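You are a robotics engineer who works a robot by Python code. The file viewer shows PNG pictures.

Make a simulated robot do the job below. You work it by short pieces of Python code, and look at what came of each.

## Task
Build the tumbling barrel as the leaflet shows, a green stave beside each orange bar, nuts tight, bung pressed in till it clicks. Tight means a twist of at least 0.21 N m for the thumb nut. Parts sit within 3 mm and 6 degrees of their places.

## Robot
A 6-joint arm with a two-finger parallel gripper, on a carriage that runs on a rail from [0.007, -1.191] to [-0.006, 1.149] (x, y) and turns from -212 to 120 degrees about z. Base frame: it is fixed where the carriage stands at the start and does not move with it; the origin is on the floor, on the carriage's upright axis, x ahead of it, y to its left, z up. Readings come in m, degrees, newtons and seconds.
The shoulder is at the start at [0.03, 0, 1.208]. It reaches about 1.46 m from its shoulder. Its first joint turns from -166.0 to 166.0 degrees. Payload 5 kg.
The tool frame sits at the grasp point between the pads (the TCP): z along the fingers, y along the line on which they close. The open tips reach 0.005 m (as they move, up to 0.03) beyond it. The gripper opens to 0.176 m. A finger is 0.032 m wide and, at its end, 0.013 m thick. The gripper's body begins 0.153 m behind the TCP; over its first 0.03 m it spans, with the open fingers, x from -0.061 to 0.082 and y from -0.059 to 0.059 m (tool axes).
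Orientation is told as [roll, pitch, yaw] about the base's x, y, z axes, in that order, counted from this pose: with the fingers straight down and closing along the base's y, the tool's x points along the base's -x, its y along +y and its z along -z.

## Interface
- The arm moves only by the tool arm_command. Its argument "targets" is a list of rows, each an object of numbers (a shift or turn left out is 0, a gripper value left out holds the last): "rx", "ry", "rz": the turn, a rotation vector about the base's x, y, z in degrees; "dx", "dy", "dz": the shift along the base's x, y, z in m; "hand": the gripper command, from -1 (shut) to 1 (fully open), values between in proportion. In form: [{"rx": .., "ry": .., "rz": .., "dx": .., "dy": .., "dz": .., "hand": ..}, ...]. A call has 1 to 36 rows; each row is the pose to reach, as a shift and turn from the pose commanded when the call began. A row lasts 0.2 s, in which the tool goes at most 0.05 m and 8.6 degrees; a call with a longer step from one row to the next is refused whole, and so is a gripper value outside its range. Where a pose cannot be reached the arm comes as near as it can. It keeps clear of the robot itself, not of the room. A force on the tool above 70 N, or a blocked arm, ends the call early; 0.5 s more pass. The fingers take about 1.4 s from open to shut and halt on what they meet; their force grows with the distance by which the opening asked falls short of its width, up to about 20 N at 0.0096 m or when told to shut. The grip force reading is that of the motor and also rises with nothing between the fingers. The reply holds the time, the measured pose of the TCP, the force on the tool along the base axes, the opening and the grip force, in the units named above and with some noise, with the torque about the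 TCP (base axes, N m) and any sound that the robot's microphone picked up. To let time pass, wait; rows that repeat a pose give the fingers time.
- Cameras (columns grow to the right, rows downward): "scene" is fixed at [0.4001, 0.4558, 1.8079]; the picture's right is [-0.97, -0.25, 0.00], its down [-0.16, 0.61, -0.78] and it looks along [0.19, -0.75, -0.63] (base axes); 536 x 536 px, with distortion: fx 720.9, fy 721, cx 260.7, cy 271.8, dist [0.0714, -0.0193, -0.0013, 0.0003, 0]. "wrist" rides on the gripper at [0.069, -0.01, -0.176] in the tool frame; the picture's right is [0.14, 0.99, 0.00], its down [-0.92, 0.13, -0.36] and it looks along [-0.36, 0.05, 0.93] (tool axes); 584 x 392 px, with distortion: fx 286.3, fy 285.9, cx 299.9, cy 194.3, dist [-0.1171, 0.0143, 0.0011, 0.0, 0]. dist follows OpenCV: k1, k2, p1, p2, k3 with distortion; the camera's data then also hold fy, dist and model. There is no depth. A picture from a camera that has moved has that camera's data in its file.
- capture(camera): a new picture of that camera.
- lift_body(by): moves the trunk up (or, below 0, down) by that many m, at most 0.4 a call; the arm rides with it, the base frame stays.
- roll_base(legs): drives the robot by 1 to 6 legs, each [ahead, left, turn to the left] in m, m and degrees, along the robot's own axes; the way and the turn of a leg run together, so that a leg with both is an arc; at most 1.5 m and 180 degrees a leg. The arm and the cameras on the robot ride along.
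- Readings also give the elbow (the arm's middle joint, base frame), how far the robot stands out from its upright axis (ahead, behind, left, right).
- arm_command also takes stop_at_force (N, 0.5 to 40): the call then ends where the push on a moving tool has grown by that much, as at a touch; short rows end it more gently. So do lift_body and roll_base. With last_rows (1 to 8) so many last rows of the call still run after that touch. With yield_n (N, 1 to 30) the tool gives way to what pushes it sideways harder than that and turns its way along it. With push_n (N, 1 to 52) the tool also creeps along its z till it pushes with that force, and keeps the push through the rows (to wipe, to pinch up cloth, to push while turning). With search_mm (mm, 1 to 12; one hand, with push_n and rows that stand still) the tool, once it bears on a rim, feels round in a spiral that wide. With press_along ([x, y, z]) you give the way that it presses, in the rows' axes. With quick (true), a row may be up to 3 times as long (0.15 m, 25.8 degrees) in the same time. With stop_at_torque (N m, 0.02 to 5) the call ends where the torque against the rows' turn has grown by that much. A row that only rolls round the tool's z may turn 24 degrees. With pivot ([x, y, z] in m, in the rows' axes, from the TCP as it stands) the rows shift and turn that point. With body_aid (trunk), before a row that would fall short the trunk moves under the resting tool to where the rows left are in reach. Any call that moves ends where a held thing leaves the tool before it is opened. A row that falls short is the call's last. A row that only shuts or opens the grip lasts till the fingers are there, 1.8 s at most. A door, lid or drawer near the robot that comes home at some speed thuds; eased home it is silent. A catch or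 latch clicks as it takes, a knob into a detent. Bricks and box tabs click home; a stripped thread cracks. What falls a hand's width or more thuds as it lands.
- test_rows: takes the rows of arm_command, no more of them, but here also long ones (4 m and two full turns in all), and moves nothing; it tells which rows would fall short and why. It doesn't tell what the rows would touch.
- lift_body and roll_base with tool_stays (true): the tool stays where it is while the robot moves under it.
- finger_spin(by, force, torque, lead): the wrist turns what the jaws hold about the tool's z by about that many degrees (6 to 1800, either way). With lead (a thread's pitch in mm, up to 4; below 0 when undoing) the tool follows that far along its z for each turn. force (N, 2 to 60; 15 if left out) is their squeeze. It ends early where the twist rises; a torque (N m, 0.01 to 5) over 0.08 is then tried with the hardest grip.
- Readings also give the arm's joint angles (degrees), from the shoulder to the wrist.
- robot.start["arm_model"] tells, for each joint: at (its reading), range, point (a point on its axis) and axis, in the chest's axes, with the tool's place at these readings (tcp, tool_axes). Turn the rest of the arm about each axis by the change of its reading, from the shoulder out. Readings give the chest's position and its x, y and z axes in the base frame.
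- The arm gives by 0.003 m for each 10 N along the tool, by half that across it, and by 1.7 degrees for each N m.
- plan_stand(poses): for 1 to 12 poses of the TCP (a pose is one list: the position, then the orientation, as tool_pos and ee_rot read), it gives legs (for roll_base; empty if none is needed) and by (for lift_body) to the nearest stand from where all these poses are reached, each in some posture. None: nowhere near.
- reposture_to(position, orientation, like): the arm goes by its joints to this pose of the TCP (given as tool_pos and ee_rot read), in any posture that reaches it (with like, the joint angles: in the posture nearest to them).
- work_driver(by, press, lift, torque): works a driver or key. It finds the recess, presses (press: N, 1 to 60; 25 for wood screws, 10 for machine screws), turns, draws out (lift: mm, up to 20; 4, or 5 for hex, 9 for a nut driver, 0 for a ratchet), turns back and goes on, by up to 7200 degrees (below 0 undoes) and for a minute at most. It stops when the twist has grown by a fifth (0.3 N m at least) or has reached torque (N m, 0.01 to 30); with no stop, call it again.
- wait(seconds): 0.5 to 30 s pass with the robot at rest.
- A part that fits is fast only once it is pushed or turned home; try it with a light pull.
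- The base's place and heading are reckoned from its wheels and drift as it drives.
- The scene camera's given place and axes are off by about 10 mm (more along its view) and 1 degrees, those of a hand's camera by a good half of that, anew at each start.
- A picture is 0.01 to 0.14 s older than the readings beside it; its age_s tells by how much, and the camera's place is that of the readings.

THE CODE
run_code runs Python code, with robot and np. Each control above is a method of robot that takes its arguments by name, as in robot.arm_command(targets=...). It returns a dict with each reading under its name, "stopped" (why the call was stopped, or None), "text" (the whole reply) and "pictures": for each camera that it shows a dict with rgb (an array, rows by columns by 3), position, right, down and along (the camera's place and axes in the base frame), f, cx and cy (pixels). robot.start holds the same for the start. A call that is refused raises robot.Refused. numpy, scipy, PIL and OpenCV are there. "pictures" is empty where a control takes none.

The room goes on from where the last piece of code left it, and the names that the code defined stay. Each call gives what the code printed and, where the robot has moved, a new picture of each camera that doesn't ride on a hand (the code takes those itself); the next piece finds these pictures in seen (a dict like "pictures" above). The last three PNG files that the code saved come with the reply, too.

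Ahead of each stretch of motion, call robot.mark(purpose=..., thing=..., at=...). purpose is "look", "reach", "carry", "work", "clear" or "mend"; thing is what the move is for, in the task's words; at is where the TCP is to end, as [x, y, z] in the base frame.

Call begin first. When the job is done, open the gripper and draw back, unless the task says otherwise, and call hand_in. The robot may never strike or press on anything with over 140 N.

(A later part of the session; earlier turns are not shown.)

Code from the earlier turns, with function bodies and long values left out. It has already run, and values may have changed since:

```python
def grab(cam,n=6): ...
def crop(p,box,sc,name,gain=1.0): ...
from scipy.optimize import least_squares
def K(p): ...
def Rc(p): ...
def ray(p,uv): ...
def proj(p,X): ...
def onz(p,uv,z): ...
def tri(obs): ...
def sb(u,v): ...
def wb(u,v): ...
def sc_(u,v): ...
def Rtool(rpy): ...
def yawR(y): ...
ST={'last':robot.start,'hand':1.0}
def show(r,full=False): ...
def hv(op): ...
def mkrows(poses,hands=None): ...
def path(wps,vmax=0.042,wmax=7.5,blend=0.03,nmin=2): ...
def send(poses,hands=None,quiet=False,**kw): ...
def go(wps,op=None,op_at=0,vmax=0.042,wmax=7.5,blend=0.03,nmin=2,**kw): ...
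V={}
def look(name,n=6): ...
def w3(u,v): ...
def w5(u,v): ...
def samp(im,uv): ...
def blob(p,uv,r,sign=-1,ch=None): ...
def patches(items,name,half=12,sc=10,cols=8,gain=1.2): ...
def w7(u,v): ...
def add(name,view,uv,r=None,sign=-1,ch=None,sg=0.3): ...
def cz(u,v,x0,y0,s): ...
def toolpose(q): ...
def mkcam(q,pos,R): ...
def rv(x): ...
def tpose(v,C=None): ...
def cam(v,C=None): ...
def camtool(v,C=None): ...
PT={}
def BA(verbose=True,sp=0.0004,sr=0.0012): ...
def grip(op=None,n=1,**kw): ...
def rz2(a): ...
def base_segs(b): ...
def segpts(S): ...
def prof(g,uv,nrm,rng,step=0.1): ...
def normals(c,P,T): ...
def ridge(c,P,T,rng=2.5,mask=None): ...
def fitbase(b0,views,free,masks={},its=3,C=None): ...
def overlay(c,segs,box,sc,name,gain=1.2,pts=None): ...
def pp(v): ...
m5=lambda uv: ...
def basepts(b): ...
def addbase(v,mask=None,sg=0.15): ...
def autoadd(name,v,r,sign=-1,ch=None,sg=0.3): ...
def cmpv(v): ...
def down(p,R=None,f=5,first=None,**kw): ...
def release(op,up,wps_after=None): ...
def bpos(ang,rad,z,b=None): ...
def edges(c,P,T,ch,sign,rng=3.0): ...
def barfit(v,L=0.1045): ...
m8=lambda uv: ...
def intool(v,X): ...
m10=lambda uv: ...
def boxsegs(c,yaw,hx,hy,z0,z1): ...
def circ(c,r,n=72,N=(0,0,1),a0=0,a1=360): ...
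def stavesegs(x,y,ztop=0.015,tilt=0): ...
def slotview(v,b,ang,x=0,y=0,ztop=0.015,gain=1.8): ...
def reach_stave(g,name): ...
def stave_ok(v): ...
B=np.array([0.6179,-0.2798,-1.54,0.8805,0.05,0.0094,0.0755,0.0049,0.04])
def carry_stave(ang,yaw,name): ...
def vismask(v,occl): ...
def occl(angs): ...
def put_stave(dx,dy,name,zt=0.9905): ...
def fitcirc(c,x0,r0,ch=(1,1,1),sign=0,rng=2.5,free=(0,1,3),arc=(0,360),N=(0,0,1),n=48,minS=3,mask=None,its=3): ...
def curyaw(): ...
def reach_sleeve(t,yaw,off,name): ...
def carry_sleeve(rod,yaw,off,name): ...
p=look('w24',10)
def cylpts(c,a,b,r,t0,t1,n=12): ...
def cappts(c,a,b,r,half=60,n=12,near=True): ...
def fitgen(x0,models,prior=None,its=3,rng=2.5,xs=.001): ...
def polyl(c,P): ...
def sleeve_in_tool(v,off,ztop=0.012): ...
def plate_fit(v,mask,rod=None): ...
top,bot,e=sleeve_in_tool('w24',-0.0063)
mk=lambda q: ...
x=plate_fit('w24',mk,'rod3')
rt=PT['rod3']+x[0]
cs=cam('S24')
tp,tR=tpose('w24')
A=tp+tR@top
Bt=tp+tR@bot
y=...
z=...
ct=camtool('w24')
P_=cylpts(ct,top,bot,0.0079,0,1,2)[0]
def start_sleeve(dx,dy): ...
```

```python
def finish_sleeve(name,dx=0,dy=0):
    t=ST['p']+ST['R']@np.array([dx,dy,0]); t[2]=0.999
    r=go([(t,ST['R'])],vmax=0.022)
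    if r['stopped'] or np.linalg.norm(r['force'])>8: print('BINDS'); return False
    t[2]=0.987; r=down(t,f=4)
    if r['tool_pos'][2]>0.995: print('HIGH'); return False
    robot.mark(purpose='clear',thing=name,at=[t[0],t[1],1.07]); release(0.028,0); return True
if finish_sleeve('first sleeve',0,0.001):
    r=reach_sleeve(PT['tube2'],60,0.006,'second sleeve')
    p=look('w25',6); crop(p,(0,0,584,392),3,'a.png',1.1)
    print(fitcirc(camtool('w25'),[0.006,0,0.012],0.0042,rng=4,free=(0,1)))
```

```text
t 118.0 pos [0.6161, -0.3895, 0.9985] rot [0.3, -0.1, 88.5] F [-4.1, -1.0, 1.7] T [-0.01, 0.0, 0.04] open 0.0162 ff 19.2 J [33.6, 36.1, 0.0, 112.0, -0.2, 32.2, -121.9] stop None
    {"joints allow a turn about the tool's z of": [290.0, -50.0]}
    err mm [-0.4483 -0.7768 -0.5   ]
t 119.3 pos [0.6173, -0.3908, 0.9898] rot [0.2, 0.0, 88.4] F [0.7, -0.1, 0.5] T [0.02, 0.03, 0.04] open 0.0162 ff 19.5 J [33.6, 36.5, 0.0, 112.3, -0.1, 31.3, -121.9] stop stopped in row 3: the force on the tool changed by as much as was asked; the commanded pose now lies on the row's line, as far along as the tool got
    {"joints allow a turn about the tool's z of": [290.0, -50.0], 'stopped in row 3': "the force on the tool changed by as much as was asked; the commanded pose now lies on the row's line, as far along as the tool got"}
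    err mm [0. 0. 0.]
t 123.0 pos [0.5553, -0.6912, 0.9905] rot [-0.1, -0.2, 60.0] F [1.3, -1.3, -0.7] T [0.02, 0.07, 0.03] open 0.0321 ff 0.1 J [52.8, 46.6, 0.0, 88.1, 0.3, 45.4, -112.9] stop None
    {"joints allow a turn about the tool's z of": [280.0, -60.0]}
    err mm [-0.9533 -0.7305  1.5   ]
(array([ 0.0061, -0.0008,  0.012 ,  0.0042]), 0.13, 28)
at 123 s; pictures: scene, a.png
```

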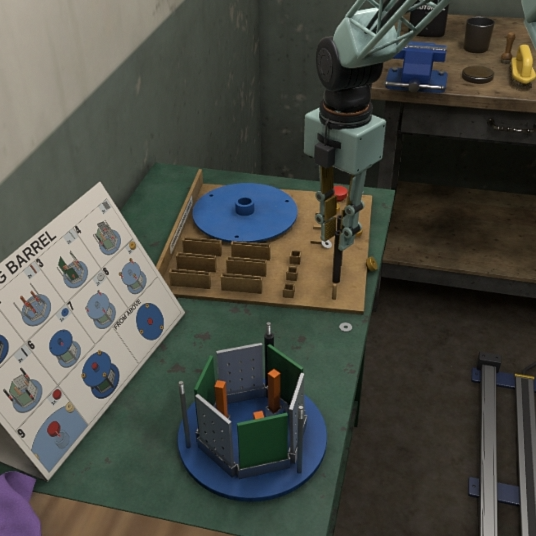

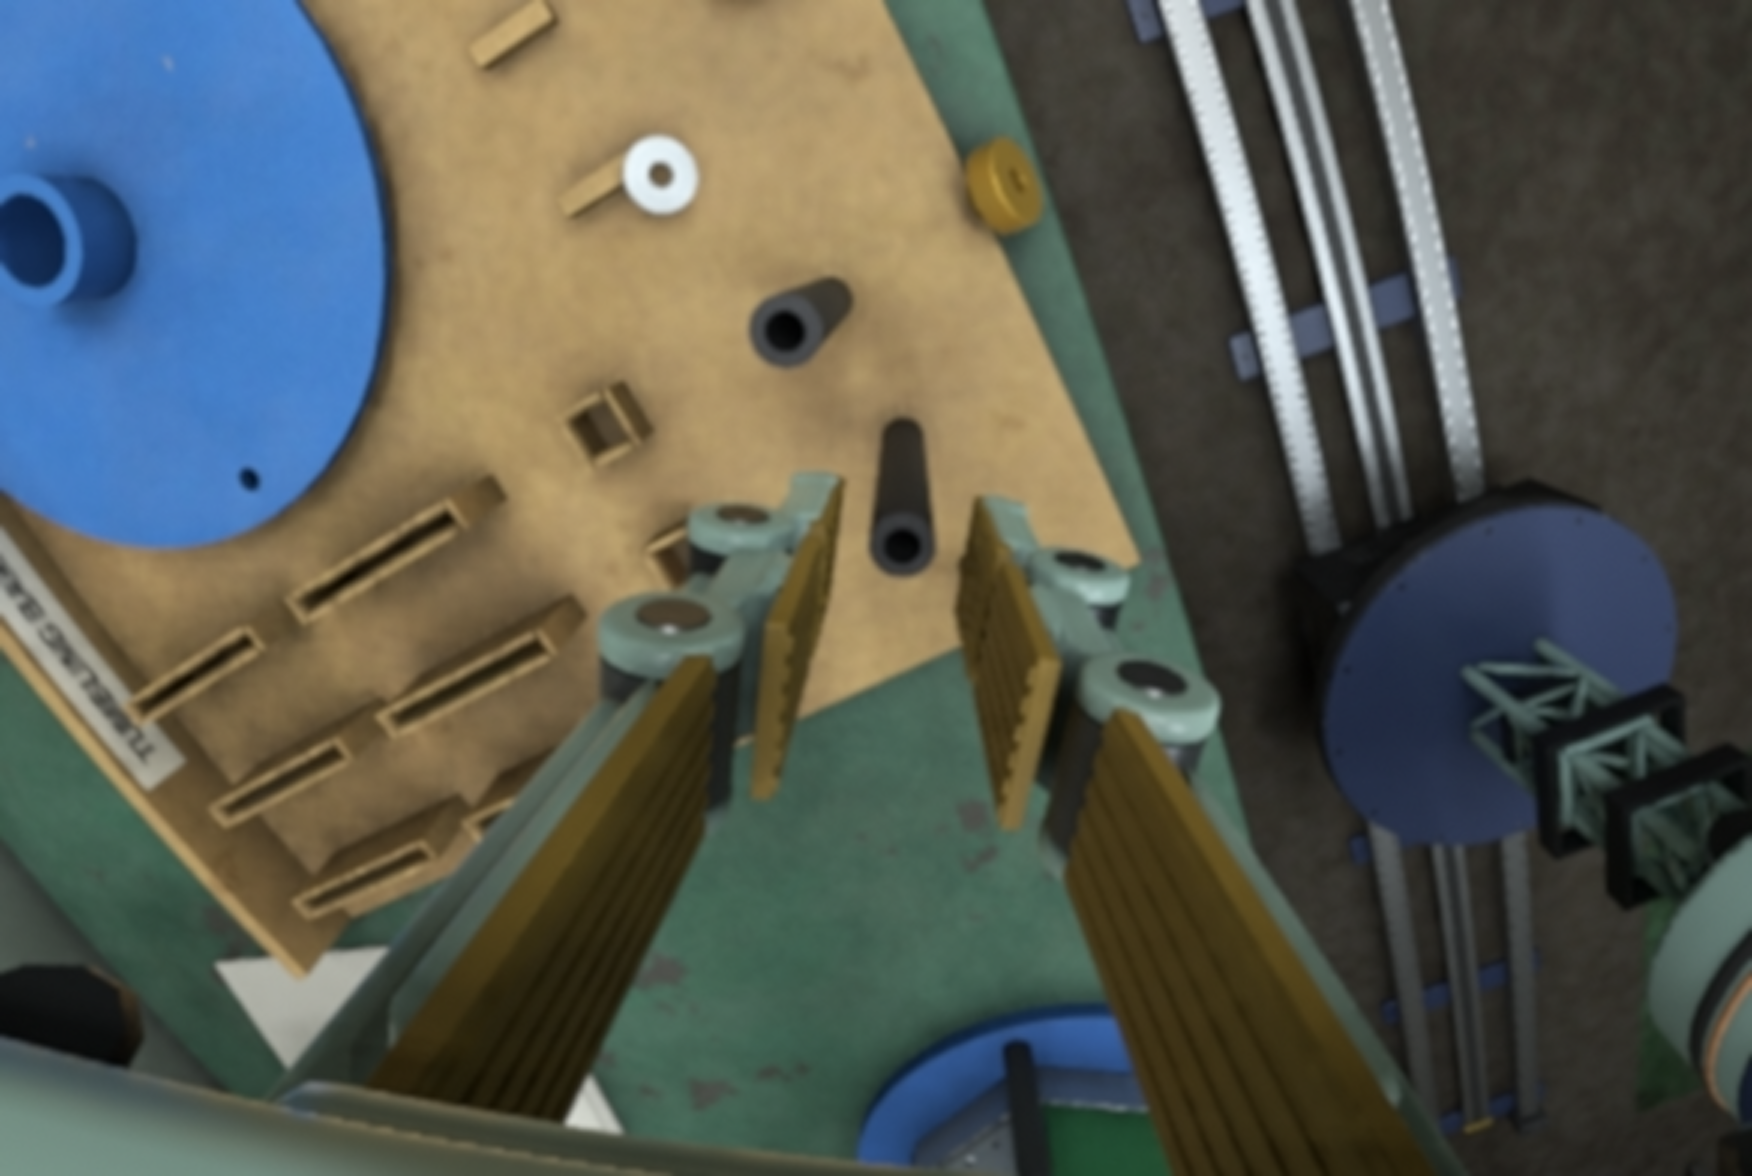

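```python
def measure_sleeve(v,rod,off,mk):
    look(v,10); S='S'+v[1:]; V[S]=grab('scene',10)
    top,bot,e=sleeve_in_tool(v,off); print('sleeve',top,bot,e)
    x=plate_fit(v,mk); print('plate',x)
    rt=PT[rod]+x[0]; ri=intool(v,rt); print('rod top in tool',ri,' offset tool',(ri-bot)[:2],'base',(tpose(v)[1]@(ri-bot))[:2])
    cs=cam(S); tp,tR=tpose(v); A=tp+tR@top; Bt=tp+tR@bot; e1=np.array(cs['right'])
    y=fitgen([0,0,0],[(cs,lambda x:cylpts(cs,A+x[2]*e1,Bt+x[0]*e1+[0,0,x[1]],0.0079,0.4,0.97,20),(1,1,1),0,5),(cs,lambda x:cappts(cs,A,Bt+x[0]*e1+[0,0,x[1]],0.0079,50),(1,1,1),0,5)],rng=3); Bs=Bt+y[0][0]*e1+[0,0,y[0][1]]
    lat=np.cross(PT[rod]-cs['position'],[0,0,1.]); lat/=np.linalg.norm(lat)
    print('scene sleeve',y,Bs,'offset along',lat,(PT[rod]-Bs)@lat,'wrist says',(tR@(ri-bot))@lat)
    ct=camtool(v); P_=cylpts(ct,top,bot,0.0079,0,1,2)[0]
    overlay(ct,[P_[:2],P_[2:],cappts(ct,top,bot,0.0079,90)[0],circ(ri,0.003,20)[0],np.array([ri,intool(v,rt-[0,0,0.147])]),np.array([intool(v,q) for q in circ([B[0]+x[0][0],B[1]+x[0][1],0.8585+x[0][2]],0.1203,90)[0]])],(200,20,400,220),6,'a.png',1.4)
    u=proj(cs,PT[rod])[0].astype(int); crop(V[S],(u[0]-30,u[1]-70,u[0]+30,u[1]+40),8,'d.png',1.6)
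    return ri,top,bot
r=carry_sleeve('rod1',28.5,0.006,'second sleeve')
out=measure_sleeve('w26','rod1',0.006,lambda q:(q[:,1]<150))
```

```text
t 123.8 pos [0.5551, -0.691, 0.9904] rot [-0.1, -0.2, 60.0] F [0.6, -0.5, 0.0] T [0.02, -0.01, 0.03] open 0.0155 ff 20.1 J [52.8, 46.6, 0.0, 88.1, 0.2, 45.4, -112.9] stop None
    {'mean force': [-0.18, -0.12, 0.07], "joints allow a turn about the tool's z of": [280.0, -60.0]}
    err mm [-1.1533 -0.5305  1.4   ]
t 127.7 pos [0.7145, -0.2284, 1.1442] rot [0.1, -0.2, 28.3] F [-0.4, 0.1, 0.2] T [-0.05, -0.04, -0.01] open 0.0155 ff 19.2 J [18.5, 27.8, 0.0, 104.5, 0.4, 47.6, -47.0] stop None
    {"joints allow a turn about the tool's z of": [220.0, -120.0]}
    err mm [ 0.1682 -0.9186 -0.3   ]
sleeve [ 0.0061 -0.0002  0.012 ] [ 0.0058 -0.0007  0.132 ] (0.22, [16, 12])
plate (array([ 0.0005, -0.0004, -0.0006]), 0.1, [125])
rod top in tool [ 0.0059 -0.0009  0.1398]  offset tool [ 0.0001 -0.0002] base [ 0.     -0.0002]
scene sleeve (array([ 0.0005, -0.0007,  0.    ]), 0.1, [40, 12]) [ 0.7091 -0.2307  1.0121] offset along [-0.9085 -0.4179  0.    ] -0.00011748361569211152 wrist says 7.373633177920932e-05
at 128 s; pictures: scene, a.png, d.png
```

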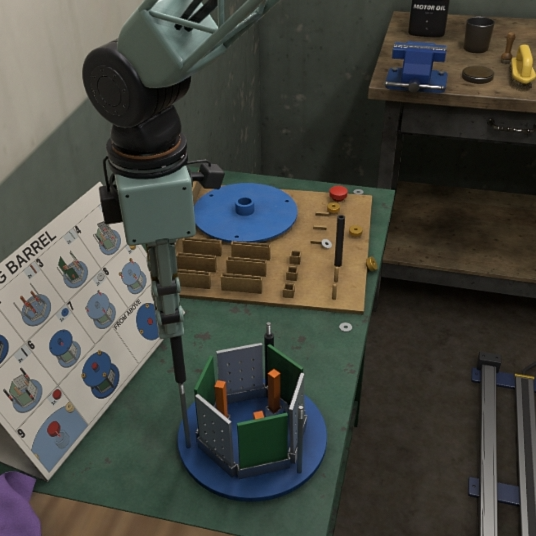

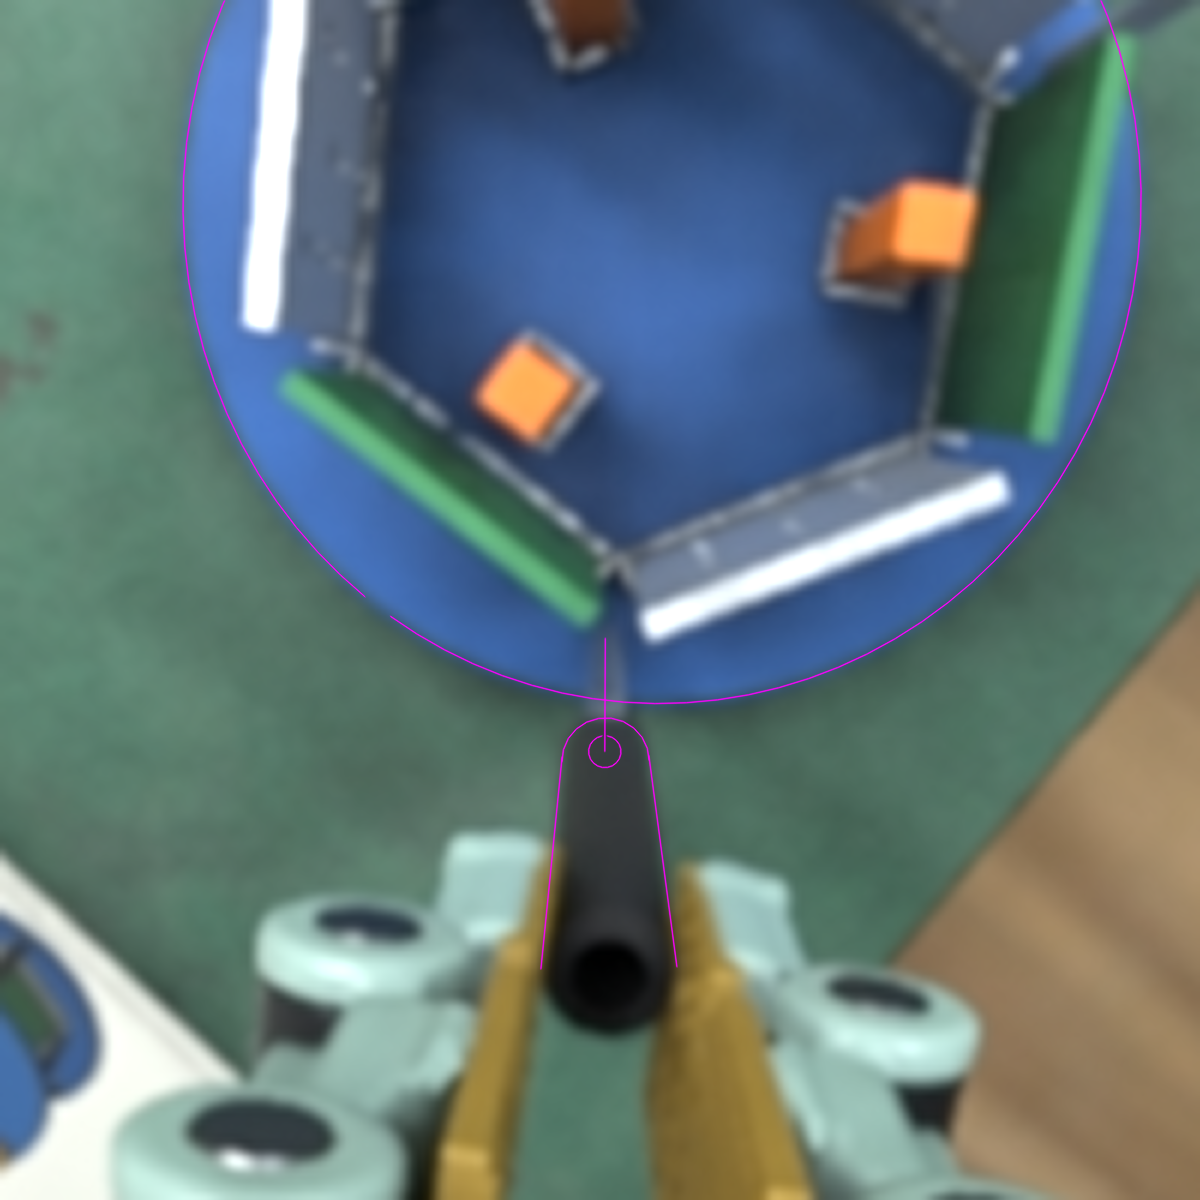

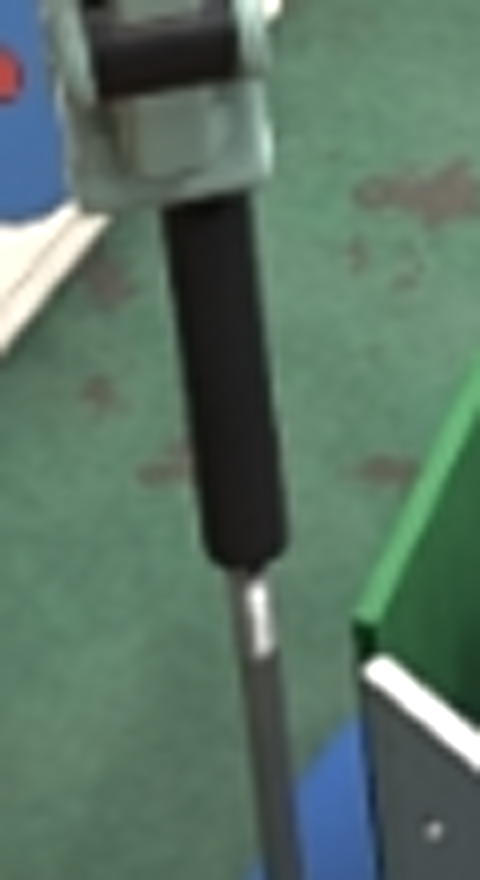

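```python
r=start_sleeve(-0.0001,-0.0002)
if not r['stopped'] and finish_sleeve('second sleeve',0,0):
    r=reach_sleeve(PT['tube3'],0,-0.006,'third sleeve')
    p=look('w27',6); crop(p,(0,0,584,392),3,'e.png',1.1)
    print(fitcirc(camtool('w27'),[-0.006,0,0.012],0.0042,rng=4,free=(0,1)))
```

```text
t 129.7 pos [0.714, -0.2292, 1.1214] rot [-0.3, -0.1, 28.3] F [-0.1, 0.7, -0.2] T [0.04, 0.01, -0.01] open 0.0155 ff 19.5 J [18.4, 29.0, 0.0, 105.7, -0.1, 45.1, -46.7] stop None
    {"joints allow a turn about the tool's z of": [220.0, -120.0]}
    err mm [-0.5151 -1.5906  0.9   ]
t 131.5 pos [0.7155, -0.2277, 1.0021] rot [-0.2, -0.1, 28.3] F [1.1, 4.9, -0.4] T [0.04, 0.0, 0.0] open 0.0155 ff 19.4 J [18.4, 36.7, 0.0, 109.9, 0.1, 33.3, -46.8] stop None
    {"joints allow a turn about the tool's z of": [220.0, -120.0]}
    err mm [ 0.9849 -0.0906  3.1   ]
t 132.9 pos [0.7142, -0.2272, 0.9915] rot [-0.3, -0.1, 28.3] F [0.4, 1.2, 0.2] T [0.02, 0.0, -0.06] open 0.0155 ff 19.7 J [18.3, 37.4, 0.0, 110.2, -0.1, 32.2, -46.6] stop stopped in row 3: the force on the tool changed by as much as was asked; the commanded pose now lies on the row's line, as far along as the tool got
    {"joints allow a turn about the tool's z of": [220.0, -120.0], 'stopped in row 3': "the force on the tool changed by as much as was asked; the commanded pose now lies on the row's line, as far along as the tool got"}
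    err mm [0. 0. 0.]
t 137.7 pos [0.5529, -0.7509, 0.9875] rot [0.1, 0.1, 0.1] F [-0.1, -1.7, 0.3] T [-0.04, 0.01, -0.01] open 0.032 ff 0.1 J [55.1, 50.2, 0.0, 79.9, 0.0, 50.0, -55.2] stop None
    {"joints allow a turn about the tool's z of": [220.0, -110.0]}
    err mm [ 0.4819 -0.525  -1.5   ]
(array([-0.0065,  0.0007,  0.012 ,  0.0042]), 0.11, 19)
at 138 s; pictures: scene, e.png
```

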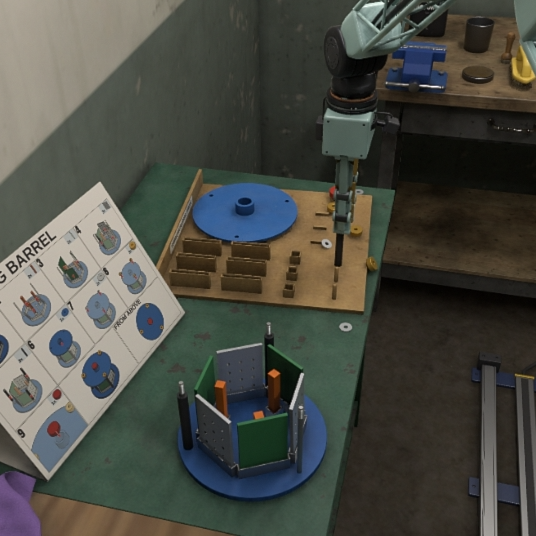

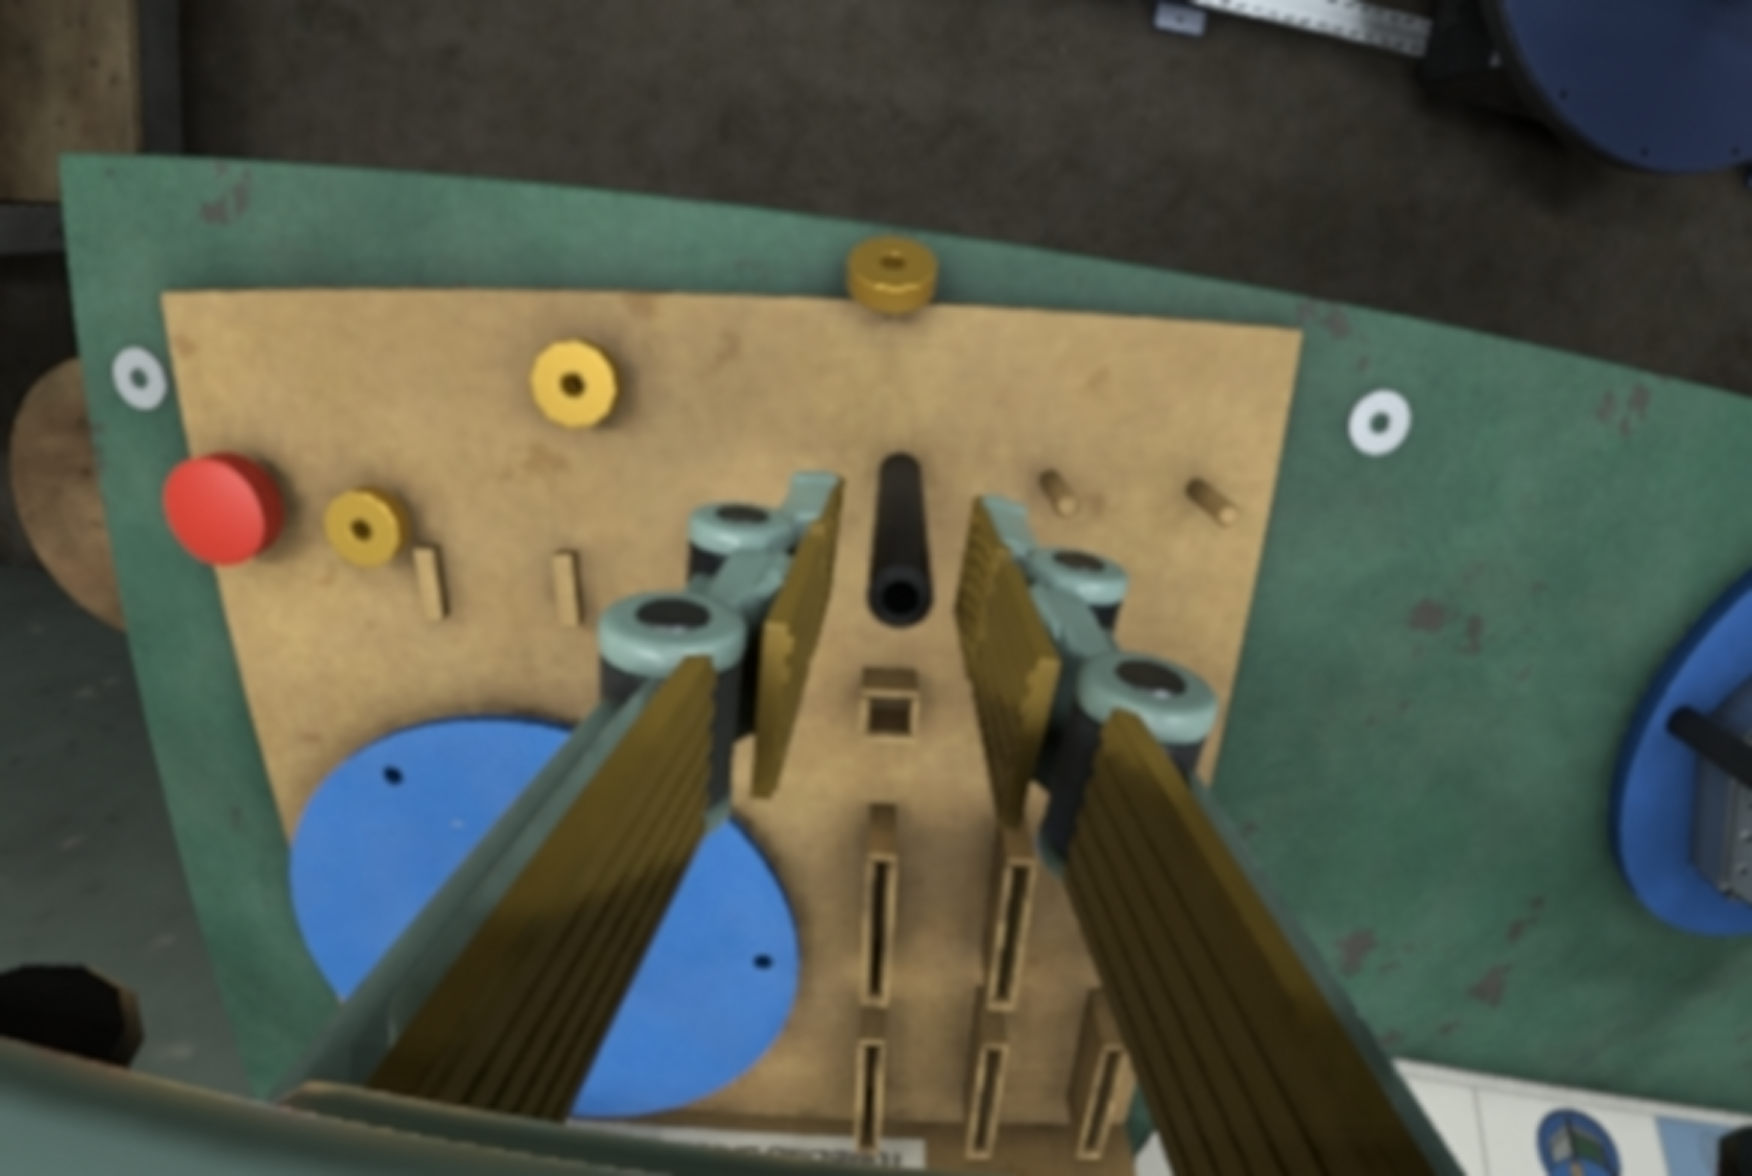

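```python
r=carry_sleeve('rod2',-31.5,-0.0062,'third sleeve')
out=measure_sleeve('w28','rod2',-0.006,mk)
```

```text
t 138.4 pos [0.5528, -0.751, 0.9877] rot [0.0, 0.1, 0.2] F [-0.1, -0.7, 0.9] T [-0.02, 0.01, 0.0] open 0.0162 ff 19.5 J [55.1, 50.2, 0.0, 80.0, -0.1, 49.9, -55.2] stop None
    {'mean force': [-0.09, 0.01, 0.18], "joints allow a turn about the tool's z of": [220.0, -110.0]}
    err mm [ 0.3819 -0.625  -1.3   ]
t 142.5 pos [0.5237, -0.2216, 1.1429] rot [-0.1, 0.1, -31.7] F [-0.2, -0.3, 0.0] T [-0.02, -0.01, 0.02] open 0.0162 ff 20.0 J [24.2, 15.7, 0.0, 126.7, -0.1, 37.7, 7.6] stop None
    {"joints allow a turn about the tool's z of": [160.0, -180.0]}
    err mm [-0.2612  0.4815 -1.6   ]
sleeve [-0.0061 -0.0002  0.012 ] [-0.0069  0.      0.132 ] (0.28, [13, 12])
plate (array([ 0.0004,  0.0015, -0.0003]), 0.1, [86])
rod top in tool [-0.0079  0.0006  0.138 ]  offset tool [-0.001   0.0006] base [0.0011 0.    ]
scene sleeve (array([0.0012, 0.0032, 0.0031]), 0.3, [39, 12]) [ 0.5274 -0.2242  1.0145] offset along [-0.9818 -0.1901  0.    ] -0.001633005297489596 wrist says -0.0011086756267993094
at 142 s; pictures: scene, a.png, d.png
```

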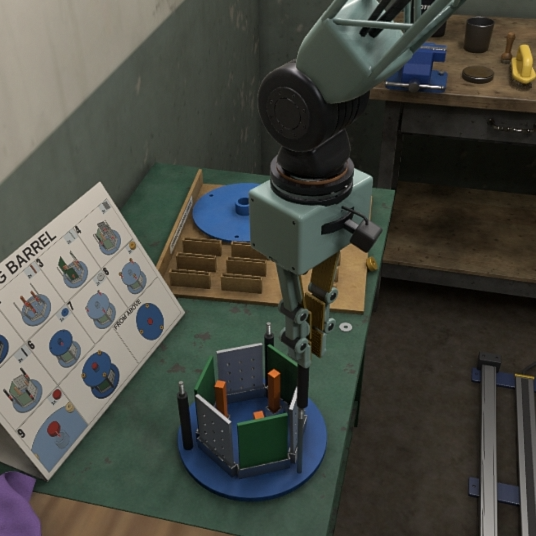

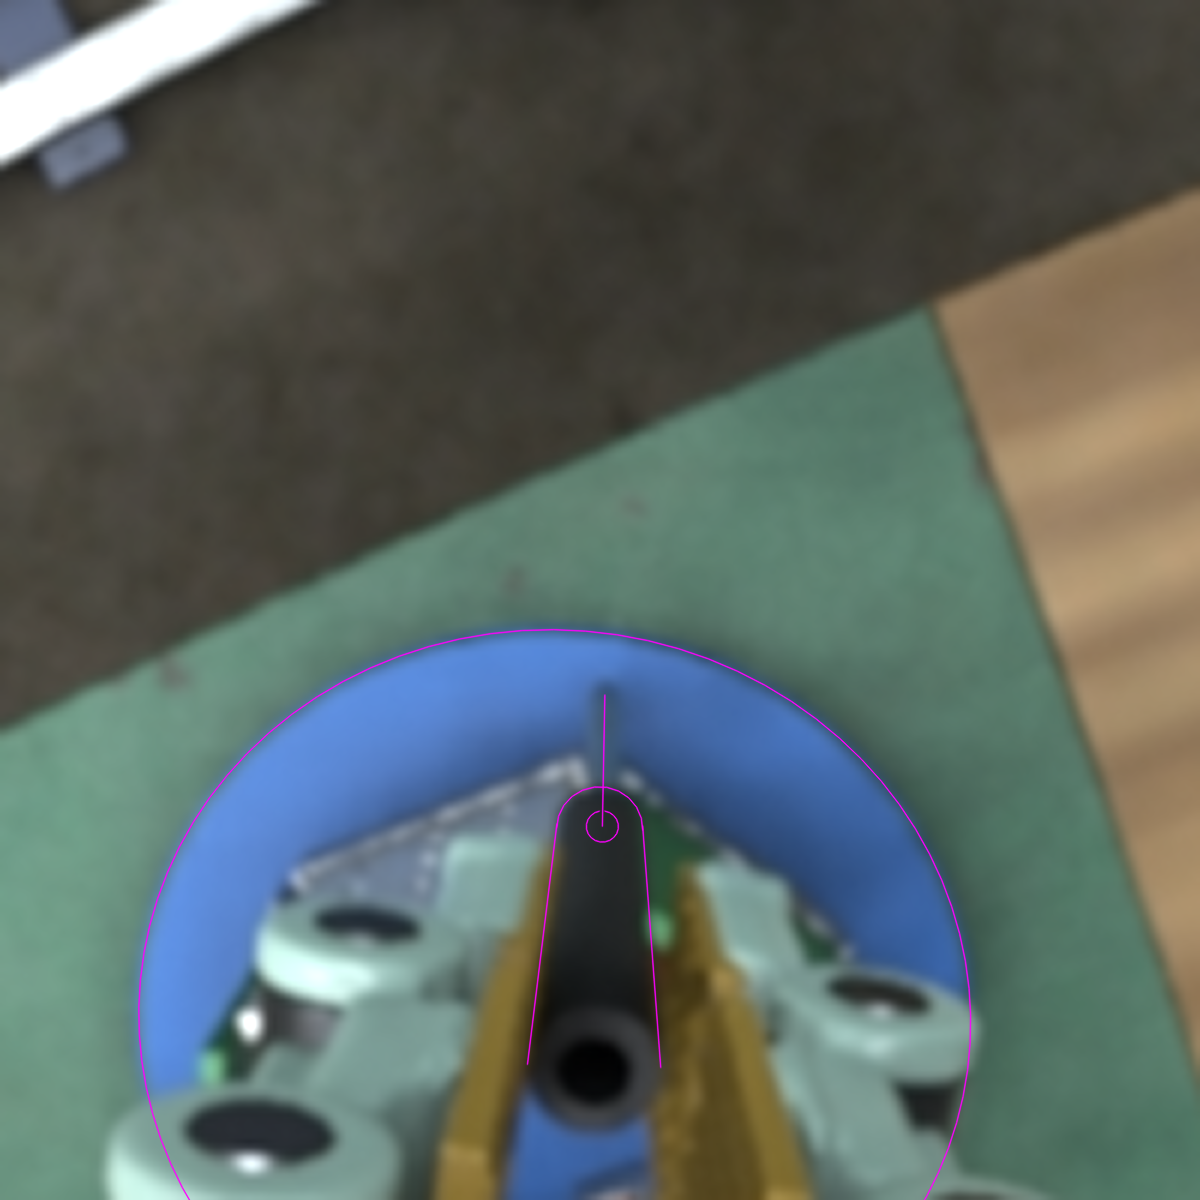

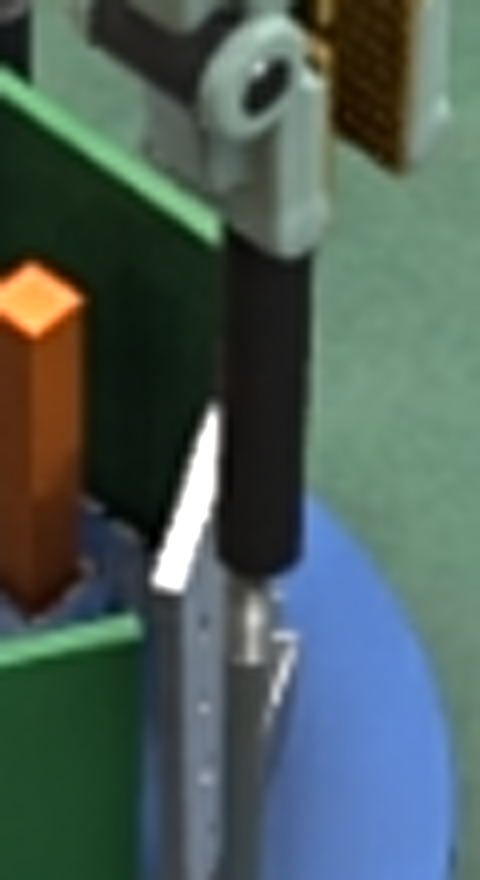

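```python
r=start_sleeve(-0.0012,0.0006)
if not r['stopped']: print(finish_sleeve('third sleeve',0,0))
V['w26']['x']=1
c26=cam('w26'); cs=cam('S23'); off=np.array([0.0005,-0.0004,-0.0006])
def topline(a,x,sh):
    R=rz2(B[2]+a); c=bpos(a,0.0755+x[0],0.979+x[1])+sh; t=np.linspace(-0.03,0.03,12)[:,None]; T=np.tile(R[:,1],(12,1))
    return np.vstack([c+t*R[:,1]+k*0.0025*R[:,0] for k in (1,-1)]),np.vstack([T,T])
for a in range(0,360,60):
    x0=[-0.003,0] if a==180 else [0,0]
    print(a,fitgen(x0,[(c26,lambda x:topline(a,x,off),(1,1,0),0,5,lambda q:q[:,1]>3),(cs,lambda x:topline(a,x,0),(1,1,0),0,5)],rng=1.6))
crop(V['w26'],(200,0,400,130),7,'a.png',1.2)
crop(V['S28'],(185,175,305,250),12,'d.png',1.4); crop(V['w25'],(0,0,160,200),6,'e.png',1.3)
```

```text
t 144.1 pos [0.5255, -0.2231, 1.1347] rot [-0.1, 0.2, -31.7] F [0.4, 1.2, 0.3] T [0.05, 0.02, 0.01] open 0.0162 ff 19.0 J [24.2, 16.5, 0.0, 126.7, -0.1, 36.9, 7.6] stop stopped in row 6: the force on the tool changed by as much as was asked; the commanded pose now lies on the row's line, as far along as the tool got
    {"joints allow a turn about the tool's z of": [160.0, -180.0], 'stopped in row 6': "the force on the tool changed by as much as was asked; the commanded pose now lies on the row's line, as far along as the tool got"}
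    err mm [0. 0. 0.]
0 (array([-0.0009,  0.0004]), 0.1, [24, 24])
60 (array([-0.0004,  0.0003]), 0.25, [24, 24])
120 (array([-0.0004, -0.    ]), 0.1, [24, 24])
180 (array([-0.0036, -0.0003]), 0.19, [7, 24])
240 (array([-0.0093,  0.0119]), 0.05, [0, 23])
300 (array([-0.0009,  0.0003]), 0.21, [24, 24])
at 144 s; pictures: scene, a.png, d.png, e.png
```

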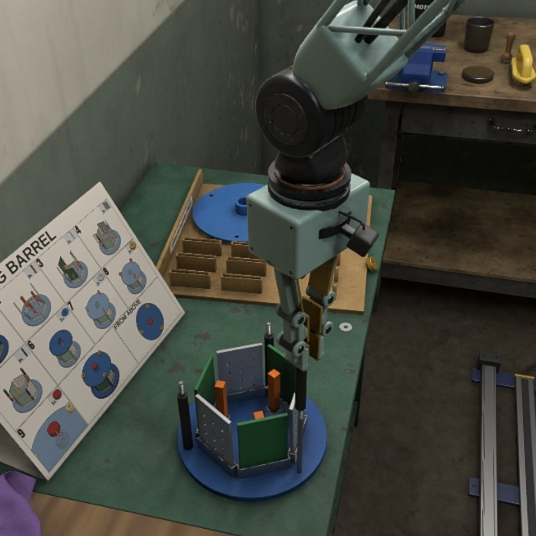

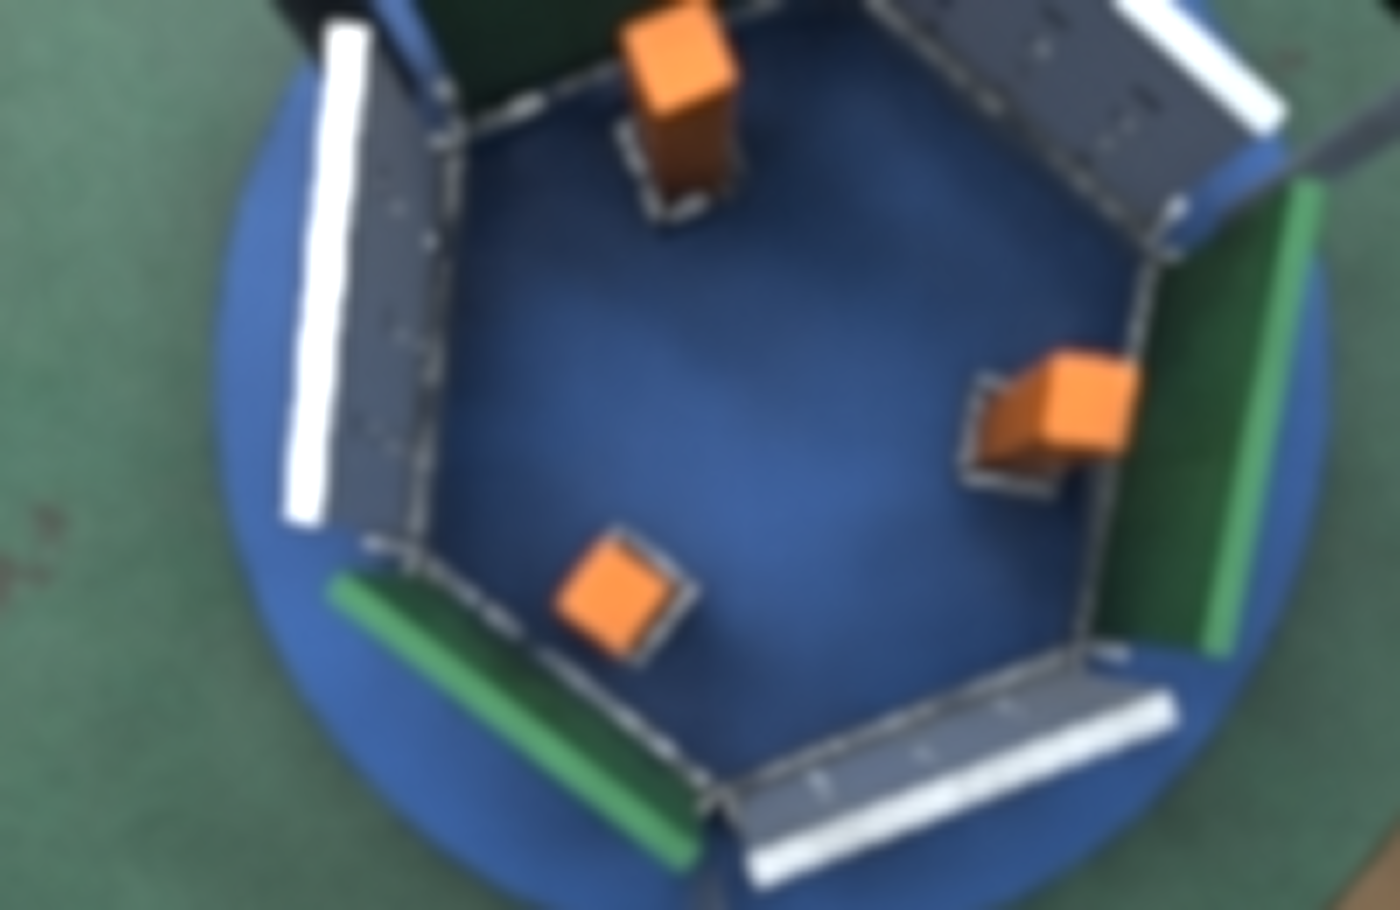

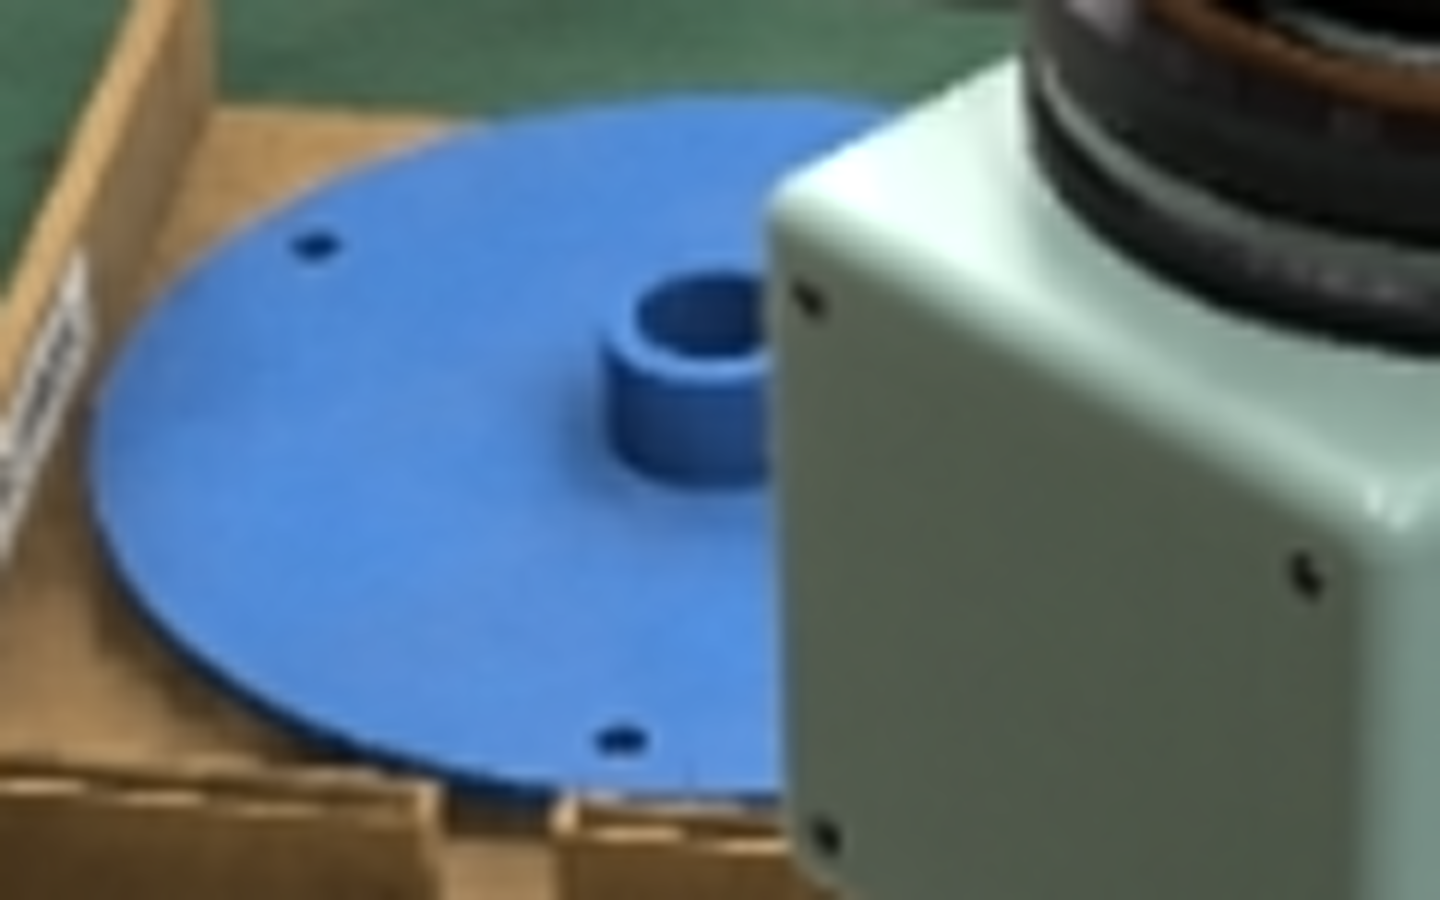

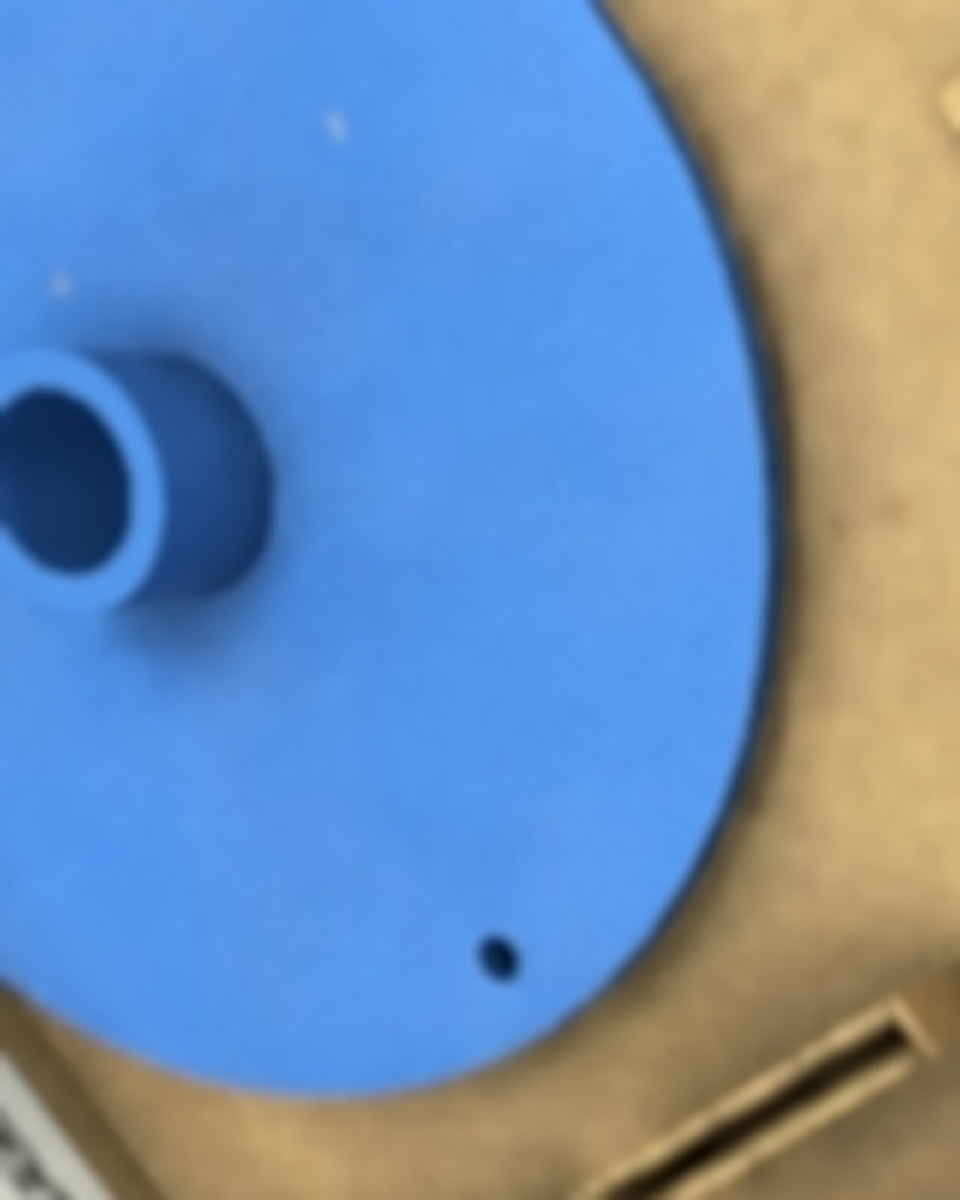

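```python
out=measure_sleeve('w29','rod2',-0.006,mk)
pp('w28');pp('w29')
```

```text
sleeve [-0.0062 -0.0003  0.012 ] [-0.0067 -0.0002  0.132 ] (0.22, [13, 11])
plate (array([-0.0005,  0.0013, -0.0006]), 0.1, [86])
rod top in tool [-0.0041  0.0002  0.1302]  offset tool [0.0026 0.0004] base [-0.002   0.0017]
scene sleeve (array([0.0008, 0.0033, 0.0017]), 0.2, [40, 12]) [ 0.53   -0.2259  1.0065] offset along [-0.9818 -0.1901  0.    ] 0.0006538107091864068 wrist says 0.0016609322993397383
w28 pic pose [ 0.5232 -0.2203  1.1433] [ -0.1147   0.1935 -31.729 ] read [ 0.5237 -0.2216  1.1429] cmd [ 0.524  -0.2221  1.1445]
w29 pic pose [ 0.5258 -0.2219  1.1353] [ -0.2204   0.2151 -31.6156] read [ 0.5255 -0.2231  1.1347] cmd [ 0.5253 -0.2222  1.1347]
at 144 s; pictures: a.png, d.png
```

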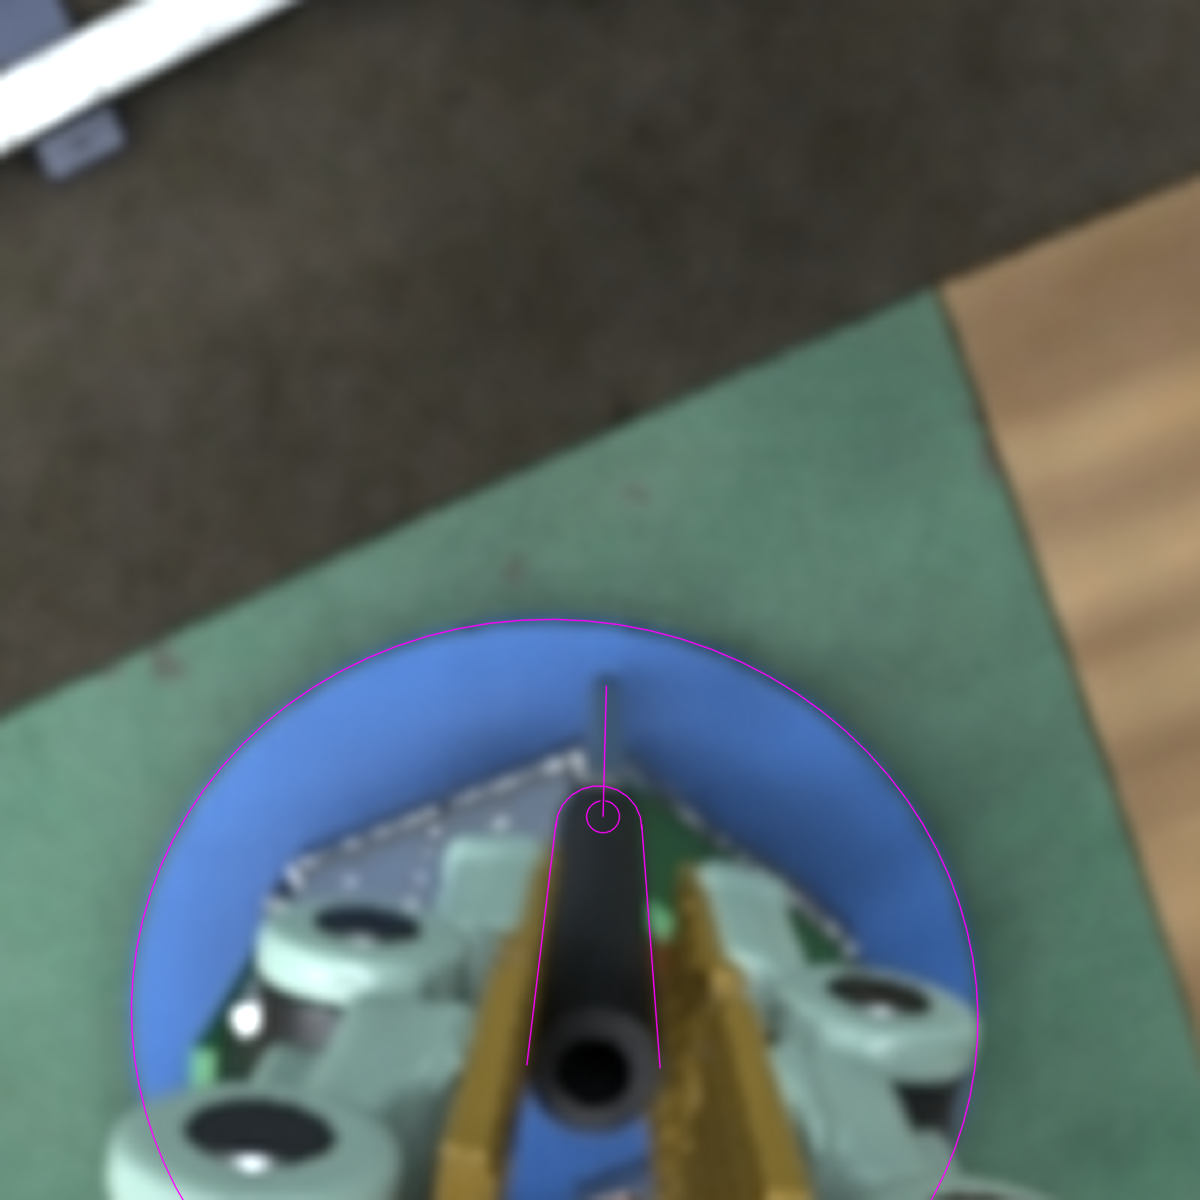

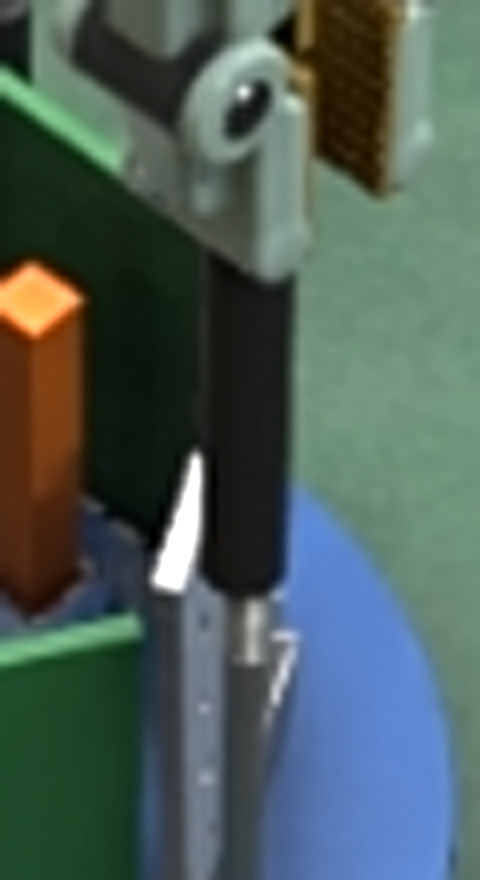

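```python
robot.mark(purpose='mend',thing='third sleeve',at=[0.524,-0.221,1.12])
d=ST['R']@np.array([0.0017,0.0003,0]); p0=ST['p'].copy(); R=ST['R']
ps=[(p0+d*a+[0,0,z],R) for a,z in ((0.3,0.0015),(1,0.002),(1,0.001),(1,-0.001),(1,-0.004),(1,-0.008),(1,-0.012))]
r=send(ps,stop_at_force=3)
if r['stopped']: ST['p'][:2]=(p0+d)[:2]; out=measure_sleeve('w30','rod2',-0.006,mk)
```

```text
t 146.0 pos [0.5239, -0.2211, 1.122] rot [-0.1, 0.0, -31.7] F [-0.3, 0.1, -0.1] T [0.01, 0.04, 0.01] open 0.0162 ff 19.7 J [24.1, 17.2, 0.0, 127.8, -0.2, 35.0, 7.8] stop None
    {"joints allow a turn about the tool's z of": [160.0, -180.0]}
    err mm [-0.1052 -0.0471 -0.7   ]
at 146 s; pictures: scene
```

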